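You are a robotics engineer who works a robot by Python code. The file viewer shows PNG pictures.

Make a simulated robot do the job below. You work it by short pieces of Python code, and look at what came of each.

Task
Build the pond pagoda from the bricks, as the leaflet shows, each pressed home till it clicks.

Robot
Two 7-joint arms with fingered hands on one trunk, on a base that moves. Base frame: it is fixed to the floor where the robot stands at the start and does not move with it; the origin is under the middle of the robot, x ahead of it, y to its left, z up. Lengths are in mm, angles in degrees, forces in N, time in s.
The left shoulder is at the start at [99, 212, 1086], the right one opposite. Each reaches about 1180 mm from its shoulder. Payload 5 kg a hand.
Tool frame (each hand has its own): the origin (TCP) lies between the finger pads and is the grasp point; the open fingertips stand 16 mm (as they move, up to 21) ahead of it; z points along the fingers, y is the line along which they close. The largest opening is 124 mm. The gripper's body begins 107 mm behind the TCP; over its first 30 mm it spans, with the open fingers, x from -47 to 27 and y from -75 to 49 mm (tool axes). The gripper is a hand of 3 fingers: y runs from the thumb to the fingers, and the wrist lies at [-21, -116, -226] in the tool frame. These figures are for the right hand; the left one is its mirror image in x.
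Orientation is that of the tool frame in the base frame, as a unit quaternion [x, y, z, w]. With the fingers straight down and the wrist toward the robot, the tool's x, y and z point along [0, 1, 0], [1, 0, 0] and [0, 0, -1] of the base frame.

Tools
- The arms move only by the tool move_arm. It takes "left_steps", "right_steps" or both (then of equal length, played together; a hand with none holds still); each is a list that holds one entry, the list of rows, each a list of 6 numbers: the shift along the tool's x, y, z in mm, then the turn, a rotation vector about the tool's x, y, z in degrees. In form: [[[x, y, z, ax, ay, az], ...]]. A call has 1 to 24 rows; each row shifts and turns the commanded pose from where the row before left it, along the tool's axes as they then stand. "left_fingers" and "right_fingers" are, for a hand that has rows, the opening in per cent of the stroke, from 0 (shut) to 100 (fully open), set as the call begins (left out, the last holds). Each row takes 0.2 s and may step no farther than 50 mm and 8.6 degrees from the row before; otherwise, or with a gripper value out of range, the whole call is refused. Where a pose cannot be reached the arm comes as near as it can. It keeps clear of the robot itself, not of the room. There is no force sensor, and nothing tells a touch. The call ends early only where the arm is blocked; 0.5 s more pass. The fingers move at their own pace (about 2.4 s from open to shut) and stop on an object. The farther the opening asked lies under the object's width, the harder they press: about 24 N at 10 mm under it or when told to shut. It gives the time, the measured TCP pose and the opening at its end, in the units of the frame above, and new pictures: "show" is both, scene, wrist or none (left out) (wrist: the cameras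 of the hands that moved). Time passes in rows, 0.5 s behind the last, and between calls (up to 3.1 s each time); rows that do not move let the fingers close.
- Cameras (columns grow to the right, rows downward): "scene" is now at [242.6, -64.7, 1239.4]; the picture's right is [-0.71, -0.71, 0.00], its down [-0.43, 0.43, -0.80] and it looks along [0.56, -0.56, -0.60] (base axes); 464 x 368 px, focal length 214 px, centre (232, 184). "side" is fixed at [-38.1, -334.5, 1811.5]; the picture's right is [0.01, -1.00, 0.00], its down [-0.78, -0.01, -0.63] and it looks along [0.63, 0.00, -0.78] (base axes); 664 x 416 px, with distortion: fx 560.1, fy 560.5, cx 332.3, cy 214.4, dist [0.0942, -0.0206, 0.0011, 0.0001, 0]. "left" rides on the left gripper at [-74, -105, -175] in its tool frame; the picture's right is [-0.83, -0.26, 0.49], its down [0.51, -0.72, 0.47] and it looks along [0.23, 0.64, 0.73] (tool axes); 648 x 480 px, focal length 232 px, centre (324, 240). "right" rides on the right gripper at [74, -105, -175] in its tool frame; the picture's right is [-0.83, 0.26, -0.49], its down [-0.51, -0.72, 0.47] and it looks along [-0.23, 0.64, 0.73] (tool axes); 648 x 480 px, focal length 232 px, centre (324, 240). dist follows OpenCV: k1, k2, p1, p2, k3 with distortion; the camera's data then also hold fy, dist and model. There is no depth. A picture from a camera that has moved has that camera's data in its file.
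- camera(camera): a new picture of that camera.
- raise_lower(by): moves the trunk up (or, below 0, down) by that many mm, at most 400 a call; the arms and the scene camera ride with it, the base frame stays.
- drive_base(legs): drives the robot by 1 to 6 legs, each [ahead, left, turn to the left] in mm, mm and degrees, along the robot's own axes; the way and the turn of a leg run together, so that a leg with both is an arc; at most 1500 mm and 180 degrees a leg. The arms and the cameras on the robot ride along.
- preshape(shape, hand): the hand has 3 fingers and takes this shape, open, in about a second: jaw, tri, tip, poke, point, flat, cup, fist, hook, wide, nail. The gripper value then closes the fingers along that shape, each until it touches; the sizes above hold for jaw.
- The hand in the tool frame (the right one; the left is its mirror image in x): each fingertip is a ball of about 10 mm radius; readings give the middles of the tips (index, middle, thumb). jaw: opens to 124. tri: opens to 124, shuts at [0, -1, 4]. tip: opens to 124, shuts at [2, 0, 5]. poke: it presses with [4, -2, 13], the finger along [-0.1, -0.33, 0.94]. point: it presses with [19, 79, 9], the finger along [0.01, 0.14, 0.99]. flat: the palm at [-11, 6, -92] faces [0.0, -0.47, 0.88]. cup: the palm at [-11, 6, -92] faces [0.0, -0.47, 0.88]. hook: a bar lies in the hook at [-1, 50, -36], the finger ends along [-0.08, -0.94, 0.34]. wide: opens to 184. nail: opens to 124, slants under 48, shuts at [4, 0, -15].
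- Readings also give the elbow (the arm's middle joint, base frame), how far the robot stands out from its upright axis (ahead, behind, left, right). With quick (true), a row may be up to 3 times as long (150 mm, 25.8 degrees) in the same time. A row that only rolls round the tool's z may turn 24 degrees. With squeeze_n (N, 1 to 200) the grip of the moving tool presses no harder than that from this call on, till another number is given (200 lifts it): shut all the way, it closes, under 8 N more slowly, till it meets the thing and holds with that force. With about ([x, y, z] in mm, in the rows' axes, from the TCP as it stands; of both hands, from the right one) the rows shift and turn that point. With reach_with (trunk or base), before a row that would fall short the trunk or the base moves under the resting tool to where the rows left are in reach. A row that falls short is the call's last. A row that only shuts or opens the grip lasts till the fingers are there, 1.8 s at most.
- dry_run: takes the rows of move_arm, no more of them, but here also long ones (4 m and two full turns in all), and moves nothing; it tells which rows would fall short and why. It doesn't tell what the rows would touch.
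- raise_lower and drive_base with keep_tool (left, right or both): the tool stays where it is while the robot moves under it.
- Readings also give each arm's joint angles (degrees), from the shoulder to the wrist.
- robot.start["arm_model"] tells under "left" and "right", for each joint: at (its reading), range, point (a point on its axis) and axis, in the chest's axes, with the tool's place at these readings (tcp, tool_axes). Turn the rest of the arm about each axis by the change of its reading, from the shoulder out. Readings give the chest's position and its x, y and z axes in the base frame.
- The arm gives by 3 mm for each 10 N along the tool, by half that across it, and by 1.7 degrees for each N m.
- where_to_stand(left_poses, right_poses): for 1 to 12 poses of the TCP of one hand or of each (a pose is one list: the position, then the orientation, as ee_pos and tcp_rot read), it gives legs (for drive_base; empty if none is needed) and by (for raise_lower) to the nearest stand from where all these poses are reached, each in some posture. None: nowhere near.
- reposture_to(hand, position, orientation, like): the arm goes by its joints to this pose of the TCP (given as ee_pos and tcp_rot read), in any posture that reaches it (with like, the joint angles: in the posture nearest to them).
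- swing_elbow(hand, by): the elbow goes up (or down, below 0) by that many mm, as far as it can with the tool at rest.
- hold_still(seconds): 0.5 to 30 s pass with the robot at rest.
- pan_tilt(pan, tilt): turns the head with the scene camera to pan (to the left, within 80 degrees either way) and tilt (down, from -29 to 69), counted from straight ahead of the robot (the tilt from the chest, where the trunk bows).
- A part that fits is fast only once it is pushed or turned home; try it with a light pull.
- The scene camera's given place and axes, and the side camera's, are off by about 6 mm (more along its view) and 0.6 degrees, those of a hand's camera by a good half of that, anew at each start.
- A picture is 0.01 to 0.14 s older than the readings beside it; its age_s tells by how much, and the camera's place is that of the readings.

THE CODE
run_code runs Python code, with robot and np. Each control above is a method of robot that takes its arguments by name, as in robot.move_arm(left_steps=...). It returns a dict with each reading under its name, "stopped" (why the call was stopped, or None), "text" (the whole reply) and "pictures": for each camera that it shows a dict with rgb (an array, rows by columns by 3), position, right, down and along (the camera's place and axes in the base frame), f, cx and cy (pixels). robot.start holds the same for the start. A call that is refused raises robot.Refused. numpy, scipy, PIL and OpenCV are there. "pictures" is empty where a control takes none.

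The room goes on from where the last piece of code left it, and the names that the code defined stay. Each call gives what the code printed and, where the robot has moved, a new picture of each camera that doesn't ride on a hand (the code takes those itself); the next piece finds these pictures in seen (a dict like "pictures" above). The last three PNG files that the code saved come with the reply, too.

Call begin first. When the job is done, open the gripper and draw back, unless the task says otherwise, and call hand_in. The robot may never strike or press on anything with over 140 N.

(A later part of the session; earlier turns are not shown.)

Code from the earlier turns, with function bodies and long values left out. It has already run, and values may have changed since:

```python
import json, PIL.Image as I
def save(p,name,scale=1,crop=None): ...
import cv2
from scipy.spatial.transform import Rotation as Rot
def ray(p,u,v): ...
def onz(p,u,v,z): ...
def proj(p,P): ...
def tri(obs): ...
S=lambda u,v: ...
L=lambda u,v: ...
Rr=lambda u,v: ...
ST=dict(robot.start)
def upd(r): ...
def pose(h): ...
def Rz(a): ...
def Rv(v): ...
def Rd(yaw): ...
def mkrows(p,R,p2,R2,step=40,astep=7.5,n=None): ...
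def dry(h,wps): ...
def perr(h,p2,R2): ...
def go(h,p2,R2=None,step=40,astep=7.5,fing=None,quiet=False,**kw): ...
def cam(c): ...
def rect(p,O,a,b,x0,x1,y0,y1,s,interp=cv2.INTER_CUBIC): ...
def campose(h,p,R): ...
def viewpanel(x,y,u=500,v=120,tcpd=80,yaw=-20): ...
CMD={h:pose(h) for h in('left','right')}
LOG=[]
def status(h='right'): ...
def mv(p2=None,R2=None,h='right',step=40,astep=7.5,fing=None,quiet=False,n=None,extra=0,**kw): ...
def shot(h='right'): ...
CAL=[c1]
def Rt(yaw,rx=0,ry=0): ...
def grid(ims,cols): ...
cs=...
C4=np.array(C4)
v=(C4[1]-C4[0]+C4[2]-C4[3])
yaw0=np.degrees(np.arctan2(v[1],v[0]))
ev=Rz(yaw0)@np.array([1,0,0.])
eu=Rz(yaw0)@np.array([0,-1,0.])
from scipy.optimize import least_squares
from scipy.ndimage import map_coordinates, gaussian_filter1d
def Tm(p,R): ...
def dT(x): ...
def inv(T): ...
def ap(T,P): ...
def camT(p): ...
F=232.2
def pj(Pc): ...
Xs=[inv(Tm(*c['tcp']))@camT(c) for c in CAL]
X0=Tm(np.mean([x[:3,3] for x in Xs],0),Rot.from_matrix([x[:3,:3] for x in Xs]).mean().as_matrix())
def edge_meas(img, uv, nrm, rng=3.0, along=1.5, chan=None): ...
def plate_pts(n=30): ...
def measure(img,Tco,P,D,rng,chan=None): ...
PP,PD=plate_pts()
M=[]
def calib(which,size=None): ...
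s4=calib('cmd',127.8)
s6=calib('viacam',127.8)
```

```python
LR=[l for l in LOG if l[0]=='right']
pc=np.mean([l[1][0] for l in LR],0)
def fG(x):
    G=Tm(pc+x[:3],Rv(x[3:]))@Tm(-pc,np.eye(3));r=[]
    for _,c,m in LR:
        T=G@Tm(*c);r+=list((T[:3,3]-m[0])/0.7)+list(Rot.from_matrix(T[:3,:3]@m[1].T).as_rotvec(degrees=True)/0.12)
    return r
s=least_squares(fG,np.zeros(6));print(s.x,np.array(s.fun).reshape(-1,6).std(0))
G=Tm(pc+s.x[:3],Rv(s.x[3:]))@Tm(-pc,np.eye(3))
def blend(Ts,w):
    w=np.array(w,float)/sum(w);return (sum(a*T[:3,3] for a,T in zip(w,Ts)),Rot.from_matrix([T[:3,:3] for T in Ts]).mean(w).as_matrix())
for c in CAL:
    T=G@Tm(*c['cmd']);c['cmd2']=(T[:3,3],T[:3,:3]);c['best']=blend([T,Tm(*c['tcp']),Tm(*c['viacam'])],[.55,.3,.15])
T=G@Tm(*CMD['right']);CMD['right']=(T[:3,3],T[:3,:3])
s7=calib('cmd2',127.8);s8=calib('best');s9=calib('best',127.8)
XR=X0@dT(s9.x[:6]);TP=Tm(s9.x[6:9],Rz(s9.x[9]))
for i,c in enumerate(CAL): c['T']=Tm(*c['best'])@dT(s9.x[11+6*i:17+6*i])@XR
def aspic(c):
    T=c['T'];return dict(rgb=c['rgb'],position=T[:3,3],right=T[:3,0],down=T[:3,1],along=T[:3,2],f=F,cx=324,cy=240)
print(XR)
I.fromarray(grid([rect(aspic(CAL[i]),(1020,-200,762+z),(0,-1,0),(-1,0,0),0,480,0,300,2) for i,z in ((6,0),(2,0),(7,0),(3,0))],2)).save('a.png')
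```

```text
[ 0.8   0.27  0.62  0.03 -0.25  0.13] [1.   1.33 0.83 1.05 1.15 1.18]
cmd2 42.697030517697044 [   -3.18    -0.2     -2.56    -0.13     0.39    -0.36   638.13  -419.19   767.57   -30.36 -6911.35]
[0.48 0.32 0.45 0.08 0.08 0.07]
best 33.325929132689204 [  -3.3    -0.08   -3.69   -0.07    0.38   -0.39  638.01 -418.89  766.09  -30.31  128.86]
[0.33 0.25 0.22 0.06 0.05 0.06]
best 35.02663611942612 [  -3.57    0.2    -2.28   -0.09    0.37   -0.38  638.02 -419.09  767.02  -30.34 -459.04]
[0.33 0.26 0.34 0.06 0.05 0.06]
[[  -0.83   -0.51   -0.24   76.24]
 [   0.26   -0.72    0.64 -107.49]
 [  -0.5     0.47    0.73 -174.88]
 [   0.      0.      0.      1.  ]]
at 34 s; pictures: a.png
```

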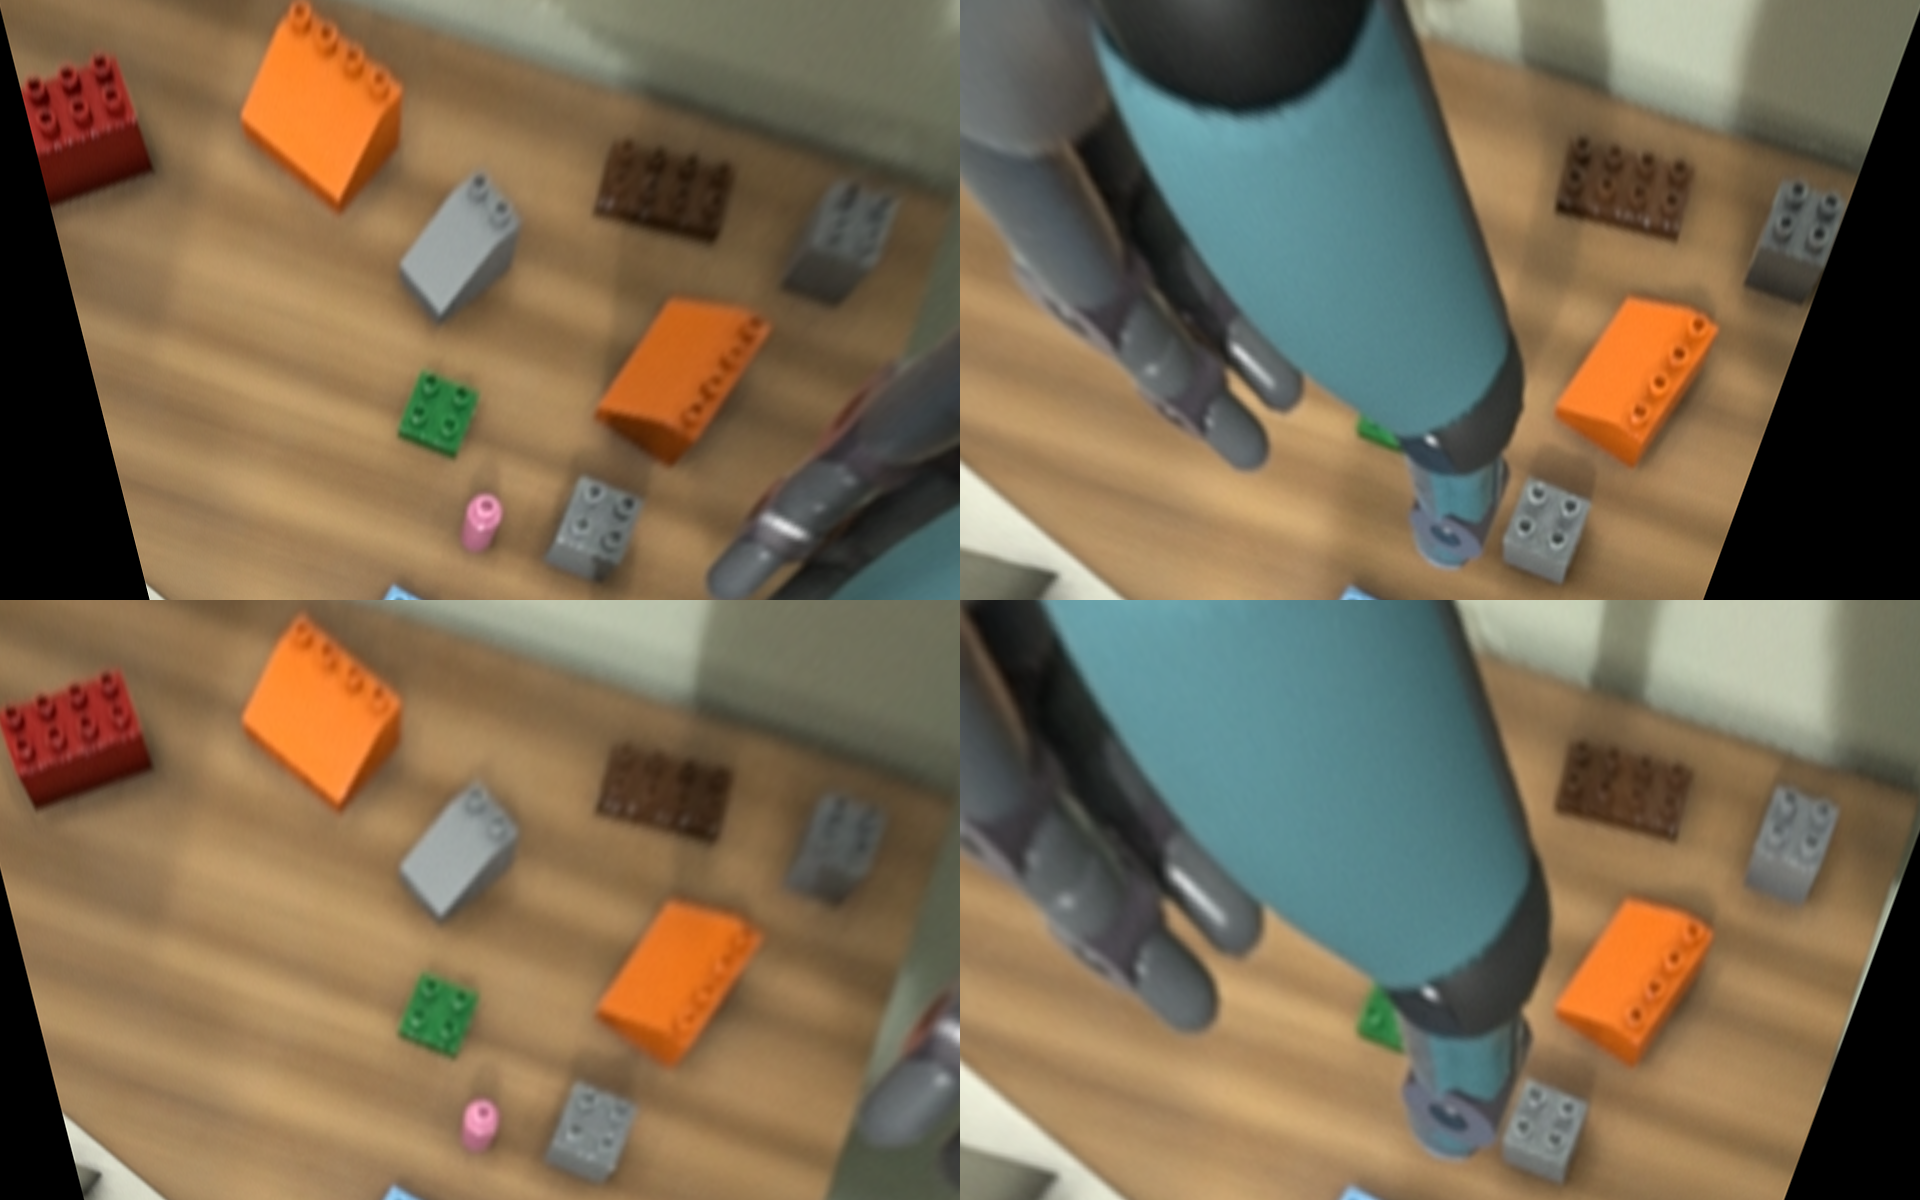

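```python
SH=3.6
class Part:
    def __init__(s,nx,ny,h,kind='box',lip=3.4):
        s.nx,s.ny,s.h,s.kind,s.lip=nx,ny,h,kind,lip
        a,b=nx*8-0.1,ny*8-0.1;s.a,s.b=a,b
        if kind=='round':
            n=16;ring=[(a*np.cos(2*np.pi*k/n),a*np.sin(2*np.pi*k/n)) for k in range(n)]
            V=[(x,y,0) for x,y in ring]+[(x,y,h) for x,y in ring]
        else:
            prof=[(-a,0),(a,0),(a,h),(-a,h)] if kind=='box' else [(-a,0),(a,0),(a,h),(a-16,h),(-a,lip)]
            n=len(prof);V=[(x,-b,z) for x,z in prof]+[(x,b,z) for x,z in prof]
        Fc=[list(range(n)),list(range(n,2*n))]+[[k,(k+1)%n,n+(k+1)%n,n+k] for k in range(n)]
        V=np.array(V,float);s.V=V;c=V.mean(0);s.N=[];s.Fc=Fc;E={}
        for i,f in enumerate(Fc):
            nn=np.cross(V[f[1]]-V[f[0]],V[f[2]]-V[f[0]]);nn/=np.linalg.norm(nn)
            if nn@(V[f[0]]-c)<0: nn=-nn
            s.N.append(nn)
            for k in range(len(f)): E.setdefault(tuple(sorted((f[k],f[(k+1)%len(f)]))),[]).append(i)
        s.E=E
        s.studs=np.array([((i-(nx-1)/2)*16,(j-(ny-1)/2)*16,h) for i in range(nx) for j in range(ny) if kind!='slope' or i==nx-1])
    def edges(s,Tco):
        c=inv(Tco)[:3,3];vis=[s.N[i]@(c-s.V[f[0]])>0 for i,f in enumerate(s.Fc)];out=[]
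        for (i,j),(f,g) in s.E.items():
            if vis[f] or vis[g]:
                sil=vis[f]!=vis[g]
                if sil or s.N[f]@s.N[g]<0.91: out.append((s.V[i],s.V[j],sil))
        return out
    def samples(s,Tco,sp=2.0,silonly=False):
        P=[];D=[];Sl=[]
        c=inv(Tco)[:3,3]
        for A,B,sil in s.edges(Tco):
            if silonly and not sil: continue
            L=np.linalg.norm(B-A);m=2.0 if L>7 else L/2
            for t in np.linspace(m,L-m,max(1,int((L-2*m)/sp)+1)):
                P.append(A+(B-A)*t/L);D.append((B-A)/L);Sl.append(sil)
        P=np.array(P);D=np.array(D);Sl=np.array(Sl)
        keep=np.ones(len(P),bool)   # drop points hidden by / close to studs
        for z in(0.5,SH):
            t=(s.h+z-P[:,2])/(c[2]-P[:,2]);Q=P+(c-P)*t[:,None]
            d=np.linalg.norm(Q[:,None,:2]-s.studs[None,:,:2],axis=2).min(1);keep&=d>5.8
        return P[keep],D[keep],Sl[keep]
PARTS=dict(b22=Part(2,2,19.2),b24=Part(4,2,19.2),p22=Part(2,2,6.4),p24=Part(4,2,6.4),s32=Part(3,2,19.2,'slope'),s34=Part(3,4,19.2,'slope'),r11=Part(1,1,19.2,'round'),base=Part(8,8,6.4))
def overlay(c,items,ctr=None,half=45,k=8,Tc=None,marks=(),gamma=1.0):
    Tc=c['T'] if Tc is None else Tc
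    if ctr is None: ctr=pj(ap(inv(Tc)@items[0][1],[0,0,items[0][0].h/2]))
    u0,v0=ctr[0]-half,ctr[1]-half;n=int(2*half*k)
    im=cv2.warpAffine(c['rgb'].astype('uint8'),np.array([[k,0,-u0*k],[0,k,-v0*k]],float),(n,n),flags=cv2.INTER_CUBIC)
    if gamma!=1: im=(255*(im/255.)**gamma).astype('uint8')
    tp=lambda uv:tuple(int(round(x)) for x in (uv-[u0,v0])*k*16)
    for it in items:
        part,T=it[:2];col=it[2] if len(it)>2 else (255,255,0);Tco=inv(Tc)@T
        for A,B,sil in part.edges(Tco): cv2.line(im,tp(pj(ap(Tco,A))),tp(pj(ap(Tco,B))),col,1,cv2.LINE_AA,4)
        th=np.linspace(0,2*np.pi,17)
        for s_ in part.studs:
            q=pj(ap(Tco,s_+np.stack([4.8*np.cos(th),4.8*np.sin(th),SH+0*th],1)))
            for i in range(0,16,2): cv2.line(im,tp(q[i]),tp(q[i+1]),col,1,cv2.LINE_AA,4)
    for uv,col in marks: cv2.circle(im,tp(np.array(uv)),24,col,-1,cv2.LINE_AA,4)
    return im
def fit(part,T,views,sig=(20,20,1e-3,1e-3,1e-3,20),rngs=(4,3,2,1.5),thr=3.0,silonly=False,verbose=True):
    # views: list of shots with 'T' (camera pose in the frame of T); optional 'mask' (True = usable)
    T0=T.copy();x=np.zeros(6);sig=np.array(sig,float)
    for rng in rngs:
        obs=[]
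        for c in views:
            Tco=inv(c['T'])@T0@dT(x);P,D,Sl=part.samples(Tco,silonly=silonly)
            q,n,st=measure(c['img'],Tco,P,D,rng);w=st>thr
            if c.get('mask') is not None:
                uv=np.round(pj(ap(Tco,P))).astype(int);w&=c['mask'][np.clip(uv[:,1],0,479),np.clip(uv[:,0],0,647)]
            obs.append((inv(c['T']),P[w],q[w],n[w],np.sqrt(np.minimum(st[w]/15,1))*np.where(Sl[w],1,0.7)))
        def f(y,raw=False):
            r=np.concatenate([((pj(ap(Ti@T0@dT(y*sig),P))-q)*n).sum(1) for Ti,P,q,n,w in obs])
            if raw: return r
            w=np.concatenate([o[4] for o in obs]);sc=0.3*rng/1.5
            return np.r_[w*np.sign(r)*np.sqrt(np.log1p((r/sc)**2))*0.7,y]
        s=least_squares(f,x/sig);x=s.x*sig
    r=f(s.x,True);T=T0@dT(x)
    if verbose: print('  fit n',len(r),'med',np.median(np.abs(r)).round(2),'dx',x,'->',T[:3,3],Rot.from_matrix(T[:3,:3]).as_euler('xyz',degrees=True))
    fit.obs=obs
    return T
ZT=760.6
def W(u,v): return (1020-v/2,-200-u/2)
OBJ={'red1':('b24',(954,-238),-72),'or1':('s34',(962,-359),-42),'gs':('s32',(892,-428),-40),'brown':('p24',(921,-532),-102),'g1':('b22',(886,-615),-17),'or2':('s34',(827,-537),-122),'green':('p22',(811,-418),-19),'pink':('r11',(749,-439),0),'g2':('b22',(750,-493),-17),'yellow':('p24',(505,-330),-88),'red2':('b24',(466,-437),-120)}
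VW={'red1':[1,5,7,8],'or1':[1,5,6,7,8],'gs':[5,6,7,8],'brown':[2,3,6,7],'g1':[3,6,7],'or2':[2,3,6,7],'green':[1,4,5,6,7,8],'pink':[1,4,5,6,7,8],'g2':[2,3,5,6,7],'yellow':[0,2,3],'red2':[0,3]}
POS={};ims=[]
for nme,(pt,xy,yw) in OBJ.items():
    print(nme,end='');T=fit(PARTS[pt],Tm((*xy,ZT),Rz(yw)),[CAL[i] for i in VW[nme]],sig=(20,20,2,1e-3,1e-3,20),rngs=(5,4,3,2,1.5));POS[nme]=T
    ims.append(overlay(CAL[VW[nme][-1]],[(PARTS[pt],T)],half=40,k=5))
I.fromarray(grid(ims,4)).save('a.png')
```

```text
red1  fit n 345 med 0.55 dx [-1.95 -3.69  8.7  -0.    0.    1.56] -> [ 949.89 -237.29  769.3 ] [  0.     0.   -70.44]
or1  fit n 881 med 0.48 dx [-3.98 -6.39 -0.9   0.    0.    0.39] -> [ 954.77 -361.08  759.7 ] [  0.     0.   -41.61]
gs  fit n 473 med 0.34 dx [ -3.73  -4.37   0.75   0.     0.   -13.6 ] -> [ 886.33 -428.96  761.35] [  0.    0.  -53.6]
brown  fit n 451 med 0.3 dx [-0.89  4.98 -3.29 -0.    0.   -1.98] -> [ 926.06 -532.16  757.31] [  -0.      0.   -103.98]
g1  fit n 267 med 0.25 dx [ 1.47  4.01 -1.45 -0.   -0.   -3.41] -> [ 888.58 -611.59  759.15] [ -0.    -0.   -20.41]
or2  fit n 643 med 0.28 dx [-1.99 -3.22  2.    0.    0.   -2.01] -> [ 825.33 -533.6   762.6 ] [   0.      0.   -124.01]
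green  fit n 474 med 0.4 dx [ 2.26 -0.42 -2.9   0.    0.   -2.05] -> [ 813.01 -419.13  757.7 ] [  0.     0.   -21.05]
pink  fit n 218 med 0.25 dx [  3.58   0.89   0.98  -0.    -0.   -22.17] -> [ 752.58 -438.11  761.58] [ -0.    -0.   -22.17]
g2  fit n 503 med 0.2 dx [-0.41  0.73 -0.78  0.   -0.   -4.38] -> [ 749.82 -492.18  759.82] [  0.    -0.   -21.38]
yellow  fit n 328 med 0.13 dx [-1.7  -3.01 -0.37  0.   -0.    2.79] -> [ 501.93 -328.41  760.23] [  0.    -0.   -85.21]
red2  fit n 180 med 0.19 dx [ 2.8  -2.94 -1.53 -0.   -0.   -4.24] -> [ 462.06 -437.96  759.07] [  -0.     -0.   -124.24]
at 34 s; pictures: a.png
```

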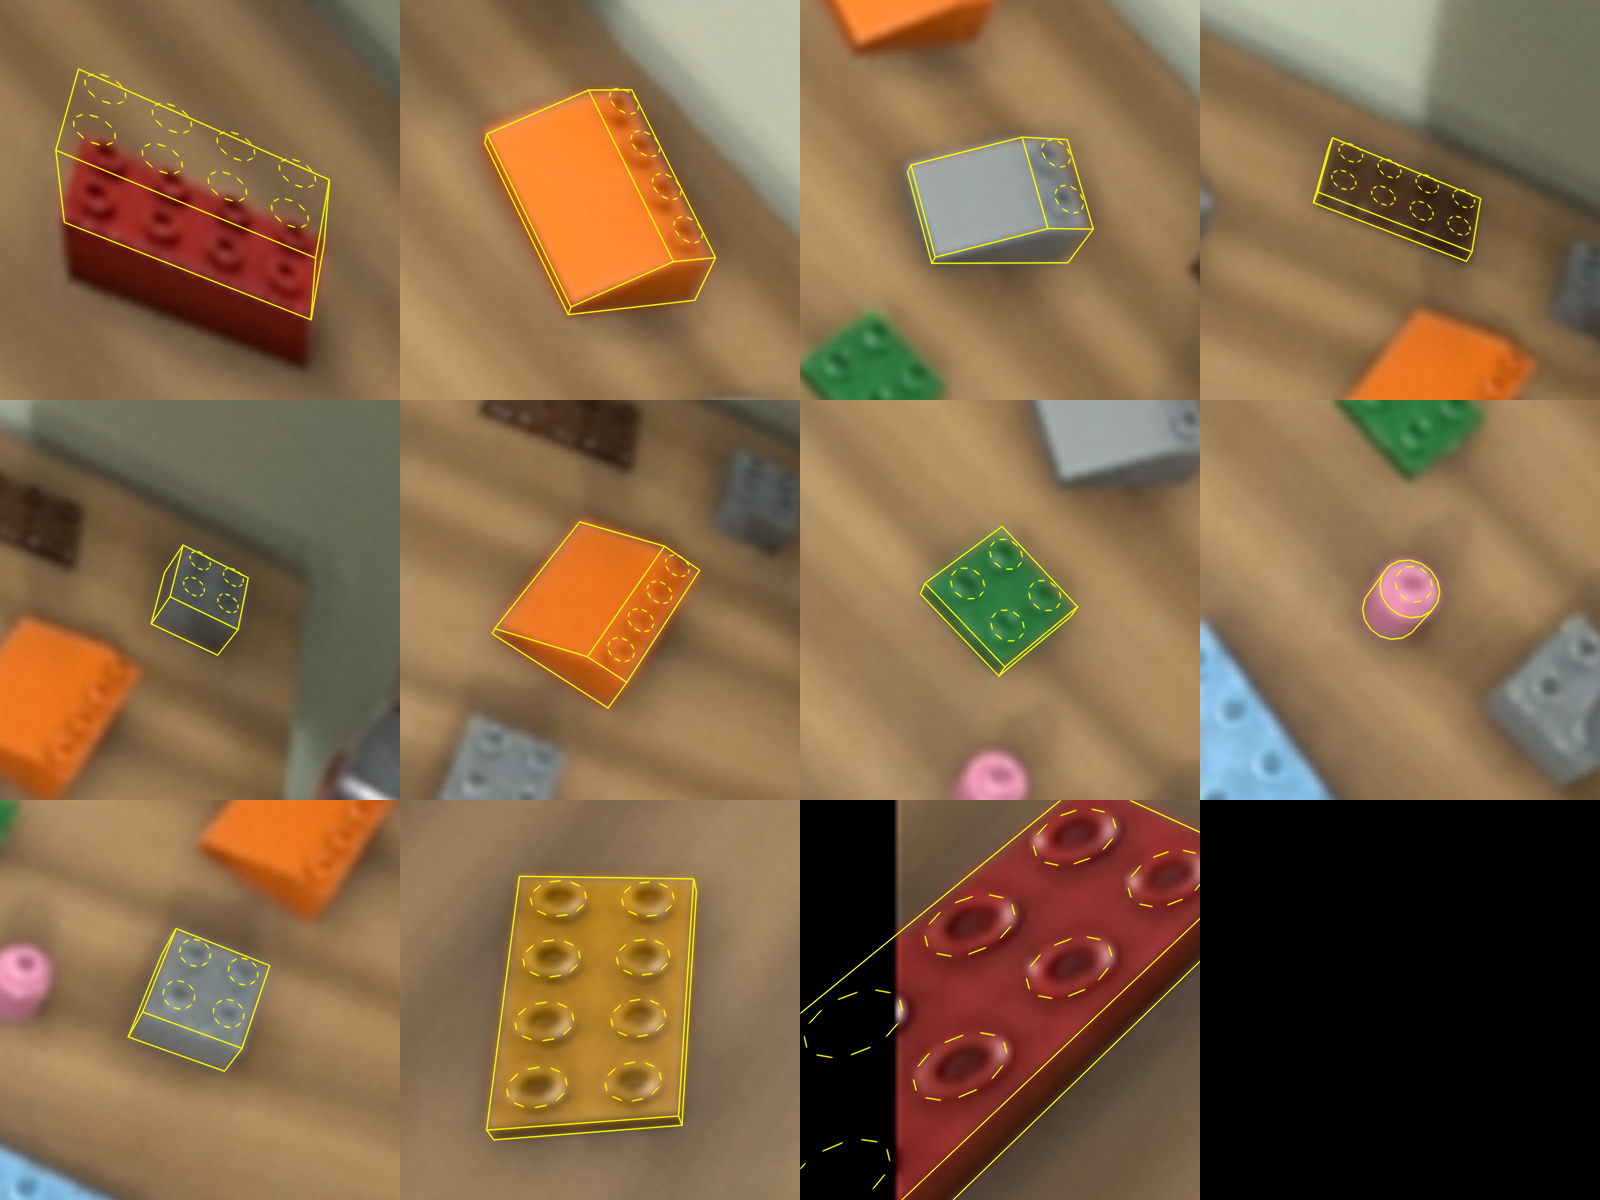

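```python
mv((680,-490,900),Rd(10))
def grip(pct,h='right',n=1,**kw):
    r=upd(robot.move_arm(**{h+'_steps':[[[0.]*6]*n],h+'_fingers':pct},**kw))
    if r['stopped']: print('STOPPED',r['stopped'])
    return r
TIPS={};ims=[]
for shp in('tip','nail','tri','jaw'):
    upd(robot.preshape(shape=shp,hand='right'))
    for pct in(65,52,38,26,13):
        grip(pct,n=4);TIPS[shp,pct]=(ST['right_width'],np.array(ST['right_fingertips']));print(shp,pct,ST['right_width'],ST['right_fingertips'])
        if pct in(26,13): ims.append(cv2.resize(cam('right')['rgb'][170:380,270:480].astype('uint8'),None,fx=2,fy=2,interpolation=cv2.INTER_CUBIC))
I.fromarray(grid(ims,4)).save('a.png');status()
```

```text
t35 right [ 679.  -489.7  899.9] err [-1.   0.3 -0.1] [ 0.    0.   -0.18] w 55.3 q [55.1, 70.1, -0.7, 112.7, 70.4, -78.6, 13.0] elbow [ 185.4 -658.6  947.9] wall 247
tip 65 80.0 [[-0.7, 49.3, 5.1], [-12.1, -4.0, -55.6], [-0.4, -50.9, 3.1]]
tip 52 64.0 [[0.4, 41.3, 5.2], [-12.1, -4.0, -55.6], [-0.2, -43.1, 4.2]]
tip 38 46.1 [[0.9, 32.6, 5.0], [-13.3, -4.4, -56.9], [0.2, -35.2, 4.1]]
tip 26 29.8 [[1.1, 25.3, 5.9], [-13.3, -3.7, -55.7], [-0.5, -27.6, 4.1]]
tip 13 17.4 [[2.6, 18.4, 5.1], [-13.3, -3.7, -55.7], [0.3, -18.7, 3.3]]
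nail 65 80.9 [[0.3, 50.2, 4.8], [-13.3, -3.7, -55.7], [0.4, -52.1, 4.8]]
nail 52 64.6 [[-0.1, 41.5, -0.8], [-13.1, -4.3, -57.8], [-0.1, -42.6, -1.8]]
nail 38 48.5 [[2.5, 34.3, -14.5], [-13.1, -4.3, -57.8], [2.4, -35.1, -15.3]]
nail 26 31.9 [[4.3, 26.1, -13.5], [-12.6, -3.8, -57.4], [2.9, -26.9, -16.1]]
nail 13 17.4 [[4.4, 18.6, -14.3], [-12.6, -3.8, -57.4], [3.3, -18.6, -15.6]]
tri 65 82.0 [[12.4, 50.0, 5.5], [-11.9, 50.3, 5.2], [0.1, -51.3, 4.3]]
tri 52 63.9 [[12.2, 41.9, 5.2], [-12.6, 42.3, 5.0], [-0.4, -41.9, 3.5]]
tri 38 48.2 [[11.8, 32.9, 5.0], [-13.4, 33.9, 3.3], [-0.3, -34.4, 2.6]]
tri 26 33.5 [[12.1, 25.3, 5.0], [-13.9, 25.1, 4.5], [0.5, -25.8, 2.9]]
tri 13 16.2 [[11.6, 17.0, 4.7], [-11.4, 17.7, 4.2], [0.3, -17.9, 2.9]]
jaw 65 79.9 [[7.7, 50.9, 4.8], [-15.6, 49.9, 5.3], [-0.1, -49.8, 2.5]]
jaw 52 64.5 [[8.2, 42.2, 5.2], [-15.1, 42.1, 5.3], [-0.1, -44.1, 2.7]]
jaw 38 47.1 [[7.7, 33.1, 5.5], [-15.1, 33.0, 5.0], [0.8, -34.4, 2.3]]
jaw 26 32.8 [[7.3, 26.4, 4.6], [-15.5, 25.8, 3.7], [0.0, -27.8, 5.0]]
jaw 13 14.7 [[8.2, 18.4, 5.5], [-14.7, 18.1, 4.7], [-0.2, -18.8, 3.4]]
t73 right [ 680.1 -490.4  899.4] err [ 0.1 -0.4 -0.6] [-0.07 -0.09 -0.18] w 14.7 q [55.0, 70.2, -0.6, 112.8, 70.4, -78.6, 13.0] elbow [ 186.2 -660.4  947.9] wall 246
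at 73 s; pictures: scene, side, a.png
```

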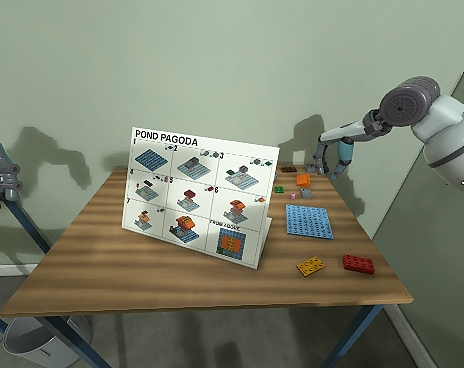

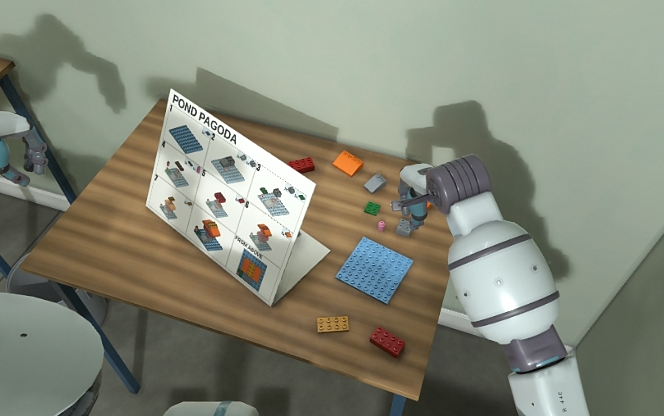

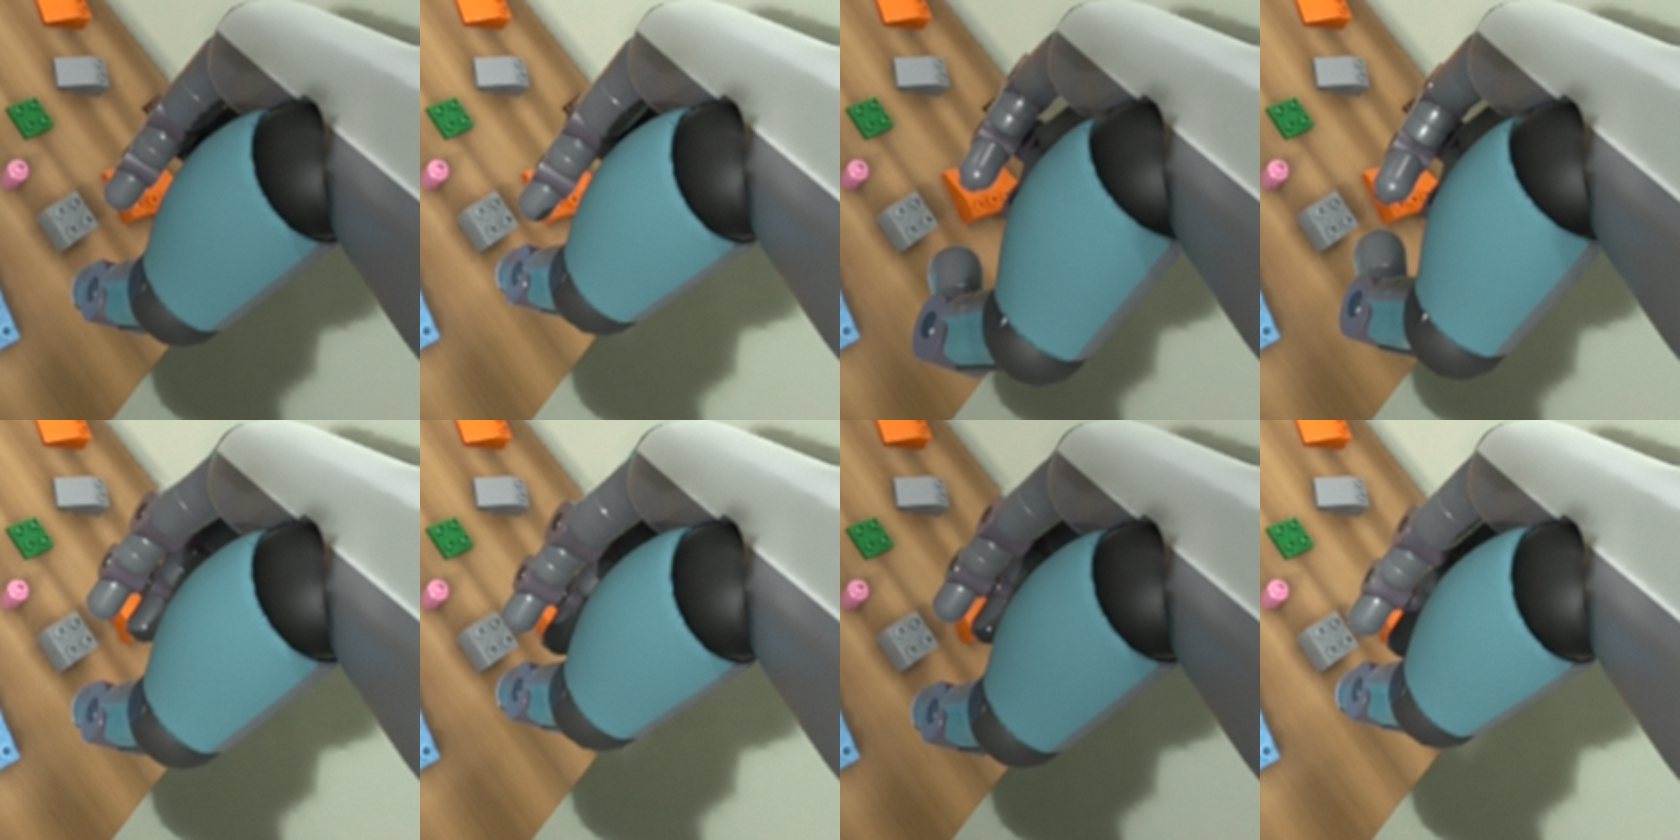

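```python
upd(robot.preshape(shape='tri',hand='right'))
r=upd(robot.swing_elbow(hand='right',by=120));print(r['stopped']);status()
def shot(h='right',contact=False):
    p=dict(cam(h));p['tcp']=pose(h);p['cmd']=CMD[h];p['tips']=np.array(ST[h+'_fingertips']);p['h']=h;p['img']=p['rgb'].astype('float32');p['w']=ST[h+'_width']
    if h=='right':
        p['best']=blend([Tm(*p['cmd']),Tm(*p['tcp']),camT(p)@inv(X0)],[1e-6,.65,.35] if contact else [.55,.3,.15])
        p['T']=Tm(*p['best'])@XR;p['mask']=handmask(p['tips'])
    else: p['T']=camT(p)
    return p
def handmask(tips):
    m=np.zeros((480,648),'uint8');Xi=inv(XR);P=lambda q:tuple(int(round(x)) for x in pj(ap(Xi,np.array(q,float))))
    ix,md,th=np.array(tips)
    cv2.line(m,P(ix),P(ix+[0,12,-25]),1,26);cv2.line(m,P(ix+[0,12,-25]),(400,190),1,40)
    if md[2]>-30: cv2.line(m,P(md),P(md+[0,12,-25]),1,24);cv2.line(m,P(md+[0,12,-25]),(400,215),1,34)
    cv2.line(m,P(th),P(th+[0,-10,-24]),1,28);a=np.array(P(th+[0,-10,-24]))
    cv2.line(m,tuple(map(int,a)),tuple(map(int,a+[35,5])),1,36)
    cv2.fillPoly(m,[np.array([a+[22,-14],a+[30,-42],(372,240),(400,190),(648,220),(648,480),(450,380),a+[50,35]]).astype('int32')],1)
    return m==0
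def gpose(T,off,yaw,z,rx=0,ry=0):
    # tool pose for object pose T: offset in object xy, yaw relative to object x, TCP height above object's bottom
    G=T@Tm((off[0],off[1],z),Rt(yaw,rx,ry));return G[:3,3],G[:3,:3]
def yawof(T): return np.degrees(np.arctan2(T[1,0],T[0,0]))
ZT=760.4
for k in POS: POS[k][2,3]=ZT
p_,R_=gpose(POS['gs'],(7.5,0),90,19.5)
mv(p_+[0,0,100],R_,fing=48)
mv(p_+[15,-20,45],R_,extra=1)
c=shot();T=fit(PARTS['gs' and 's32'],POS['gs'],[c],rngs=(3,2,1.5))
mm=c['rgb'].copy();mm[~c['mask']]=(mm[~c['mask']]*0.6+[100,0,0]).astype('uint8')
I.fromarray(np.hstack([overlay(c,[(PARTS['s32'],T)],half=50,k=8),cv2.resize(mm[170:370,260:460],None,fx=4,fy=4)])).save('a.png');save(c,'r.png',1.5)
```

```text
None
t76 right [ 680.1 -490.2  899.2] err [ 0.1 -0.2 -0.8] [-0.07 -0.09 -0.18] w 117.0 q [76.1, 85.2, -33.3, 112.8, 78.6, -62.4, 17.7] elbow [ 159.8 -687.1 1064. ] wall 212
t78 right [ 890.1 -435.4  880.9] err [-0.68 -0.41  1.  ] [ 0.1   0.2  -0.14] w 61.8 q [97.7, 50.9, -39.2, 74.4, 79.7, -77.0, -24.4] elbow [ 393.2 -567.6  963.3] wall 401
t79 right [ 904.1 -455.7  823.8] err [-1.68 -0.71 -1.1 ] [ 0.05 -0.15 -0.3 ] w 59.5 q [95.0, 49.6, -39.6, 69.2, 79.7, -72.9, -29.6] elbow [ 393.  -559.1  947.2] wall 409
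  fit n 129 med 0.25 dx [-0.41  0.53 -0.    0.   -0.    1.77] -> [ 886.52 -428.31  760.4 ] [  0.     0.   -51.83]
at 79 s; pictures: scene, side, a.png, r.png
```

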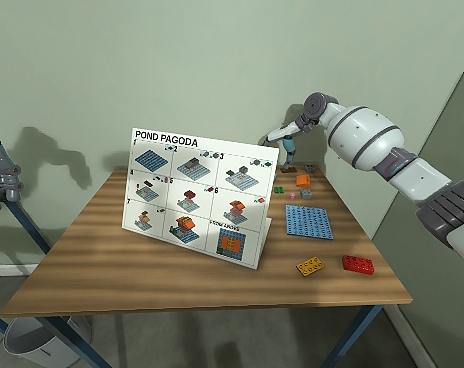

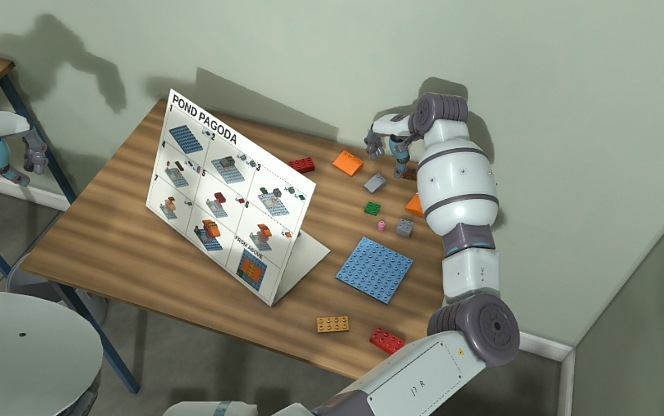

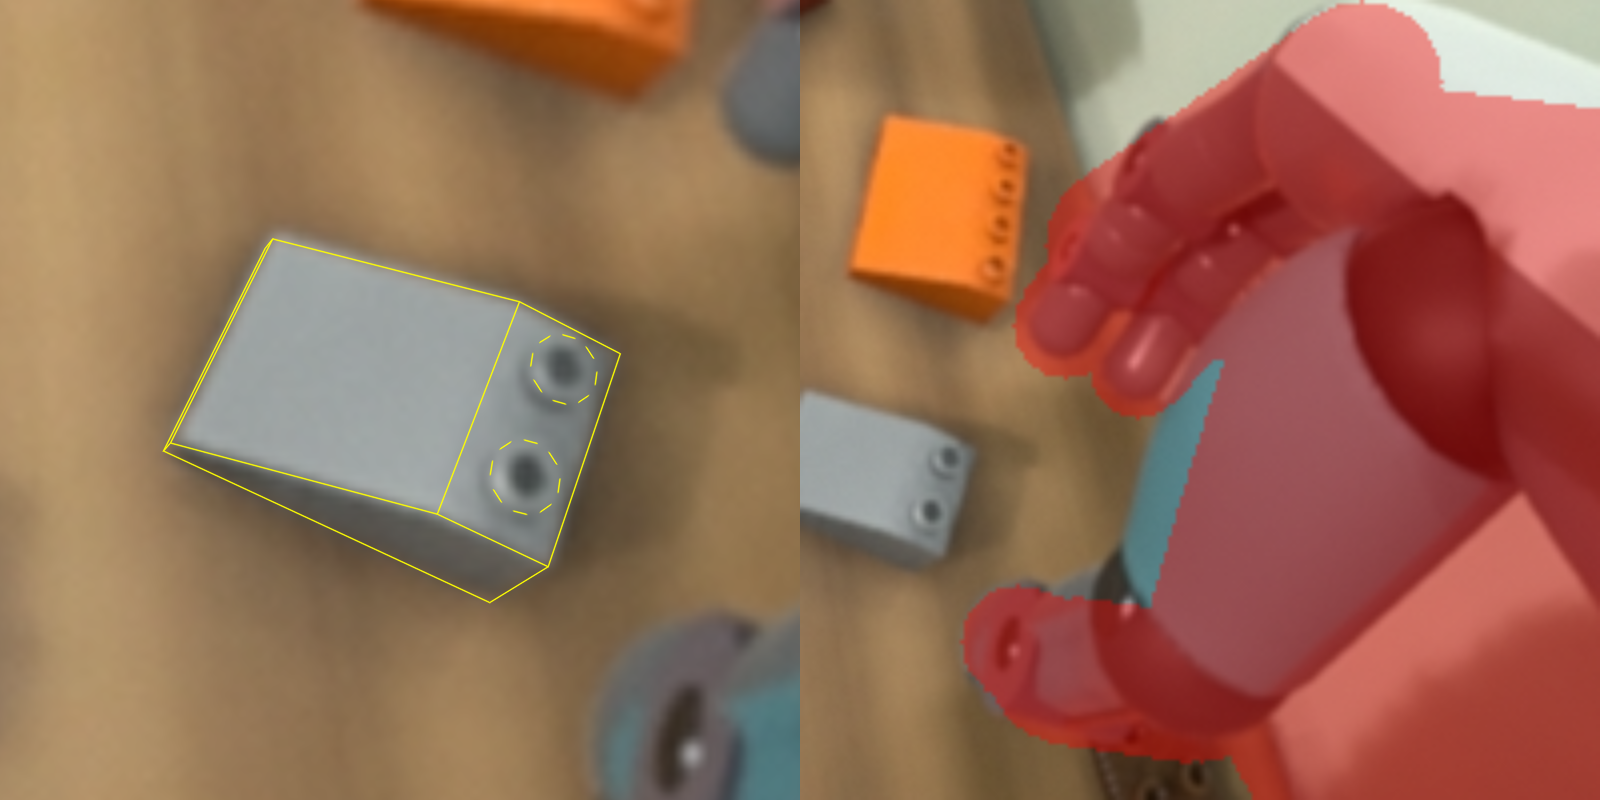

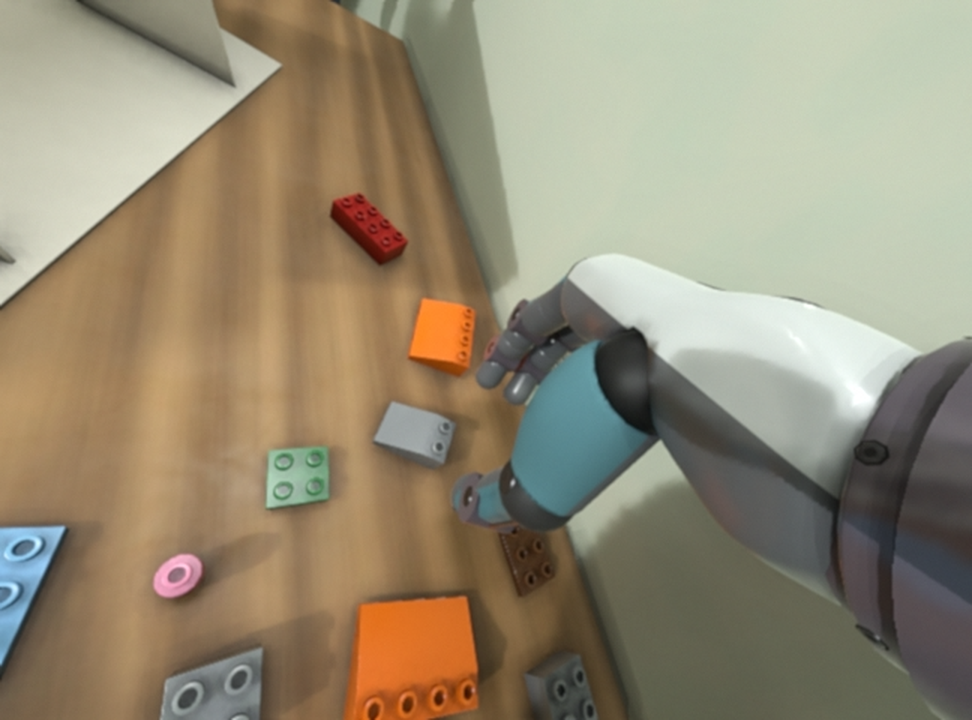

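```python
def handmask(tips):
    m=np.zeros((480,648),'uint8');Xi=inv(XR);P=lambda q:tuple(int(round(x)) for x in pj(ap(Xi,np.array(q,float))))
    ix,md,th=np.array(tips)
    cv2.line(m,P(ix),P(ix+[0,12,-25]),1,24);cv2.line(m,P(ix+[0,12,-25]),(400,190),1,38)
    if md[2]>-30: cv2.line(m,P(md),P(md+[0,12,-25]),1,22);cv2.line(m,P(md+[0,12,-25]),(400,215),1,34)
    cv2.line(m,P(th),P(th+[0,-10,-24]),1,26);a=np.array(P(th+[0,-10,-24]))
    cv2.line(m,tuple(map(int,a)),tuple(map(int,a+[35,0])),1,38)
    cv2.fillPoly(m,[np.array([a+[19,-16],a+[22,-40],(352,262),(372,238),(400,170),(648,220),(648,480),(450,380),a+[50,35]]).astype('int32')],1)
    return m==0
cgs=c
for lip in(2.5,3.4,4.2,5,6.4):
    print(lip);fit(Part(3,2,19.2,'slope',lip),T,[c]+[CAL[i] for i in(5,6,7,8)],rngs=(2,1.5),sig=(20,20,1,1e-3,1e-3,20))
    fit(Part(3,4,19.2,'slope',lip),POS['or2'],[CAL[i] for i in(2,3,6,7)],rngs=(2,1.5),sig=(20,20,1,1e-3,1e-3,20))
POS['gs']=T
POS['red1']=fit(PARTS['b24'],Tm((*onz(aspic(c),370/1.5,228/1.5,ZT+13)[:2],ZT),Rz(-70)),[c],rngs=(4,3,2,1.5))
p_,R_=gpose(POS['gs'],(7.5,0),90,19.5)
mv(p_+[0,0,30],R_,fing=40);mv(p_,R_,step=10,extra=1)
c=shot();T=fit(PARTS['s32'],POS['gs'],[c],rngs=(3,2,1.5));print(inv(Tm(*c['best']))@T)
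I.fromarray(np.hstack([overlay(c,[(PARTS['s32'],T)],half=50,k=8),overlay(cgs,[(PARTS['b24'],POS['red1'])],half=50,k=8)])).save('a.png')
```

```text
2.5
  fit n 604 med 0.42 dx [ 0.08  1.2  -1.77  0.    0.   -1.19] -> [ 887.51 -427.63  758.63] [  0.     0.   -53.03]
  fit n 644 med 0.32 dx [-0.06 -0.21  2.57  0.    0.    0.03] -> [ 825.19 -533.44  762.97] [   0.      0.   -123.98]
3.4
  fit n 612 med 0.38 dx [ 0.11  0.95 -1.74  0.    0.   -0.27] -> [ 887.33 -427.81  758.66] [  0.     0.   -52.11]
  fit n 644 med 0.29 dx [-0.02  0.13  2.02  0.    0.    0.02] -> [ 825.45 -533.66  762.42] [   0.      0.   -123.98]
4.2
  fit n 618 med 0.36 dx [ 0.08  0.77 -1.65  0.    0.    0.21] -> [ 887.17 -427.89  758.75] [  0.     0.   -51.63]
  fit n 642 med 0.24 dx [0.02 0.46 1.45 0.   0.   0.01] -> [ 825.7  -533.88  761.85] [   0.    0. -124.]
5
  fit n 558 med 0.28 dx [-0.    0.71 -1.76  0.    0.    0.54] -> [ 887.08 -427.87  758.64] [  0.     0.   -51.29]
  fit n 582 med 0.21 dx [0.05 0.79 0.86 0.   0.   0.01] -> [ 825.95 -534.09  761.26] [   0.    0. -124.]
6.4
  fit n 557 med 0.22 dx [-0.18  0.49 -1.74  0.    0.    1.1 ] -> [ 886.8  -427.86  758.66] [  0.     0.   -50.73]
  fit n 582 med 0.21 dx [ 0.11  1.38 -0.17  0.    0.    0.11] -> [ 826.41 -534.47  760.23] [   0.      0.   -123.89]
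  fit n 132 med 0.64 dx [-2.53  3.02 -0.    0.    0.   -0.77] -> [ 942.15 -241.72  760.4 ] [  0.     0.   -70.77]
t80 right [ 891.3 -434.   810.6] err [0.15 0.2  0.7 ] [-0.2  -0.16 -0.37] w 52.3 q [92.4, 50.4, -39.6, 73.5, 79.8, -71.8, -28.3] elbow [ 380.2 -565.8  940.1] wall 399
t81 right [ 891.5 -434.2  779.3] err [ 0.35  0.   -0.6 ] [-0.05 -0.1  -0.12] w 48.2 q [90.8, 50.2, -39.3, 73.1, 79.6, -70.3, -29.3] elbow [ 377.1 -564.6  920.9] wall 399
  fit n 109 med 0.41 dx [ 0.99  0.79 -0.    0.    0.    0.16] -> [ 887.75 -428.59  760.4 ] [  0.     0.   -51.67]
[[-1.    0.   -0.    6.48]
 [ 0.    1.    0.    0.87]
 [ 0.    0.   -1.   19.25]
 [ 0.    0.    0.    1.  ]]
at 81 s; pictures: scene, side, a.png
```

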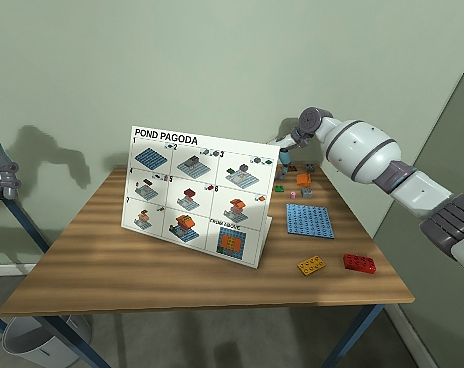

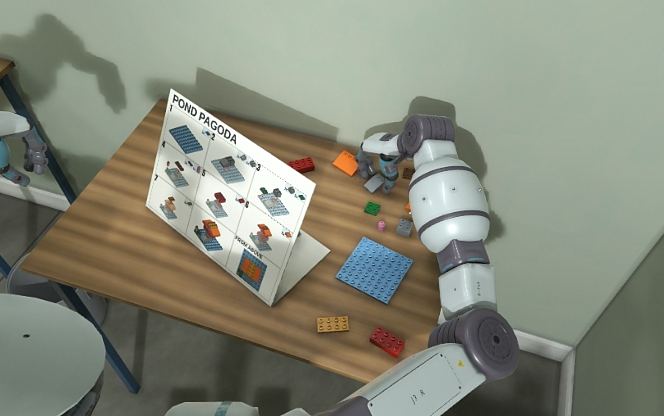

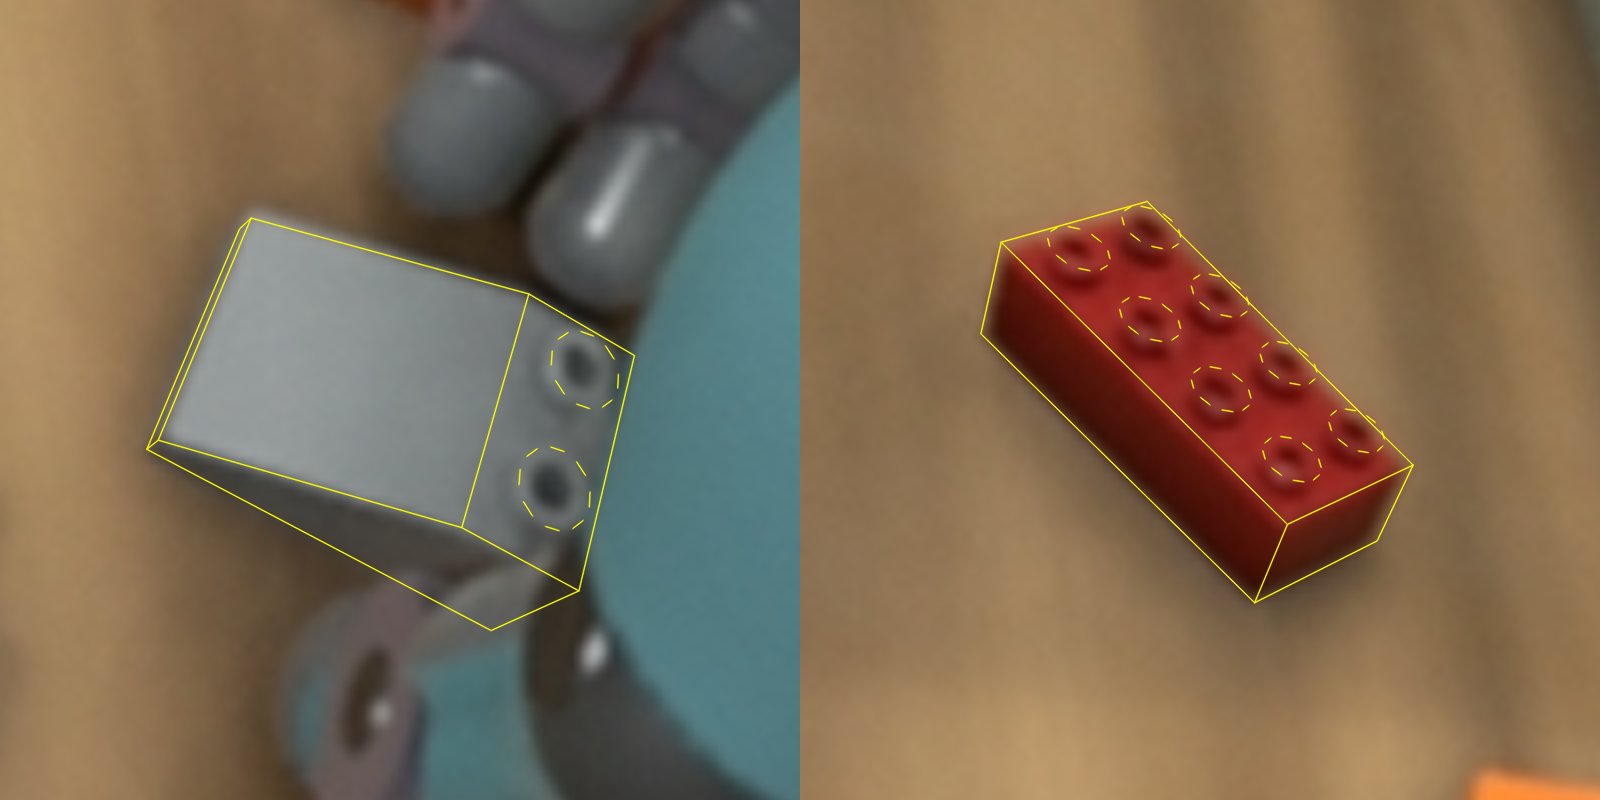

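```python
cg0=c
for gam in(1.0,1.5,2.2):
    print('gamma',gam)
    vs=[]
    for v_ in [cgs,cg0]+CAL:
        d=dict(v_);d['img']=(255*(v_['rgb']/255.)**gam).astype('float32')*(1+0.6*(gam-1));vs.append(d)
    sg=(20,20,20,1e-3,1e-3,20)
    fit(PARTS['b24'],POS['red1'],[vs[0]],sig=sg,rngs=(2,1.5))
    fit(PARTS['b24'],POS['red1'],[vs[0],vs[1]]+[vs[2+i] for i in(1,5,7,8)],sig=sg,rngs=(3,2,1.5))
    fit(PARTS['p22'],POS['green'],[vs[0]],sig=sg,rngs=(2,1.5))
    fit(PARTS['p22'],POS['green'],[vs[1]],sig=sg,rngs=(2,1.5))
    fit(Part(3,2,19.2,'slope',6.4),POS['gs'],[vs[0]],sig=sg,rngs=(2,1.5))
    fit(Part(3,4,19.2,'slope',6.4),POS['or1'],[vs[0]],sig=sg,rngs=(2,1.5))
    fit(PARTS['b22'],POS['g2'],[vs[4]],sig=sg,rngs=(2,1.5))
    fit(PARTS['p24'],POS['yellow'],[vs[5]],sig=sg,rngs=(2,1.5))
T=fit(PARTS['p22'],POS['green'],[cg0],rngs=(2,1.5))
I.fromarray(np.hstack([overlay(cg0,[(PARTS['p22'],T)],half=35,k=11),overlay(cg0,[],ctr=pj(ap(inv(cg0['T'])@POS['or1'],[0,0,5])),half=35,k=11)])).save('a.png')
```

```text
gamma 1.0
  fit n 131 med 0.24 dx [-4.44  6.96 -8.14  0.    0.    0.36] -> [ 947.26 -235.23  752.26] [  0.     0.   -70.41]
  fit n 725 med 0.49 dx [-1.44  3.14 -3.43  0.    0.    0.39] -> [ 944.64 -239.33  756.97] [  0.     0.   -70.38]
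  fit n 87 med 0.23 dx [-0.05  1.34 -8.79  0.   -0.   -0.78] -> [ 813.44 -417.86  751.61] [  0.     0.   -21.82]
  fit n 86 med 0.15 dx [ 1.92  1.25 -8.53  0.   -0.   -0.62] -> [ 815.24 -418.65  751.87] [  0.     0.   -21.67]
  fit n 120 med 0.17 dx [ 0.18  0.3  -1.34  0.   -0.    1.07] -> [ 886.86 -428.26  759.06] [  0.     0.   -50.76]
  fit n 164 med 0.27 dx [ 0.03  0.88 -1.99  0.   -0.    1.12] -> [ 955.37 -360.44  758.41] [  0.     0.   -40.49]
  fit n 103 med 0.28 dx [ 1.81  0.85 -4.12  0.   -0.    0.5 ] -> [ 751.82 -492.04  756.28] [  0.    -0.   -20.87]
  fit n 135 med 0.15 dx [-0.96 -0.41 -2.35 -0.    0.    0.03] -> [ 501.44 -327.49  758.05] [ -0.    -0.   -85.18]
gamma 1.5
  fit n 130 med 0.17 dx [-3.38  5.25 -6.48  0.    0.    0.21] -> [ 945.99 -236.8   753.92] [  0.     0.   -70.56]
  fit n 725 med 0.36 dx [-1.2   2.38 -3.05  0.    0.    0.22] -> [ 944.   -239.8   757.35] [  0.     0.   -70.55]
  fit n 87 med 0.23 dx [ 0.    1.49 -9.42  0.   -0.   -0.76] -> [ 813.54 -417.74  750.98] [  0.     0.   -21.81]
  fit n 86 med 0.14 dx [ 1.92  1.25 -8.32  0.   -0.   -0.55] -> [ 815.25 -418.65  752.08] [  0.    0.  -21.6]
  fit n 120 med 0.13 dx [ 0.28  0.53 -1.93 -0.   -0.    1.04] -> [ 887.11 -428.2   758.47] [  0.     0.   -50.79]
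  fit n 164 med 0.13 dx [-0.31  0.14 -1.43  0.   -0.    1.22] -> [ 954.63 -360.77  758.97] [  0.     0.   -40.39]
  fit n 105 med 0.31 dx [ 2.4   1.   -5.2   0.   -0.    0.52] -> [ 752.43 -492.13  755.2 ] [  0.    -0.   -20.86]
  fit n 135 med 0.18 dx [-1.17 -0.52 -2.99 -0.    0.    0.  ] -> [ 501.31 -327.28  757.41] [ -0.    -0.   -85.21]
gamma 2.2
  fit n 130 med 0.09 dx [-2.39  3.64 -4.88  0.    0.   -0.02] -> [ 944.8  -238.26  755.52] [  0.     0.   -70.79]
  fit n 722 med 0.26 dx [-0.74  1.4  -2.43  0.   -0.   -0.16] -> [ 943.23 -240.56  757.97] [  0.     0.   -70.93]
  fit n 87 med 0.25 dx [  0.07   1.69 -10.25   0.    -0.    -0.73] -> [ 813.68 -417.58  750.15] [  0.     0.   -21.78]
  fit n 86 med 0.15 dx [ 1.94  1.26 -8.06  0.   -0.   -0.49] -> [ 815.27 -418.65  752.34] [  0.     0.   -21.54]
  fit n 119 med 0.16 dx [ 0.47  0.96 -2.91 -0.   -0.    1.04] -> [ 887.57 -428.09  757.49] [  0.     0.   -50.79]
  fit n 164 med 0.13 dx [-0.25  0.24 -1.78  0.    0.    1.21] -> [ 954.74 -360.73  758.62] [  0.    0.  -40.4]
  fit n 105 med 0.31 dx [ 3.07  1.14 -6.4   0.   -0.    0.49] -> [ 753.1  -492.24  754.  ] [  0.    -0.   -20.89]
  fit n 135 med 0.2 dx [-1.59 -0.64 -3.78 -0.    0.   -0.01] -> [ 501.16 -326.88  756.62] [  0.    -0.   -85.22]
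  fit n 86 med 0.53 dx [-0.52 -1.07 -0.   -0.    0.   -0.48] -> [ 812.14 -419.94  760.4 ] [  0.     0.   -21.53]
at 81 s; pictures: a.png
```

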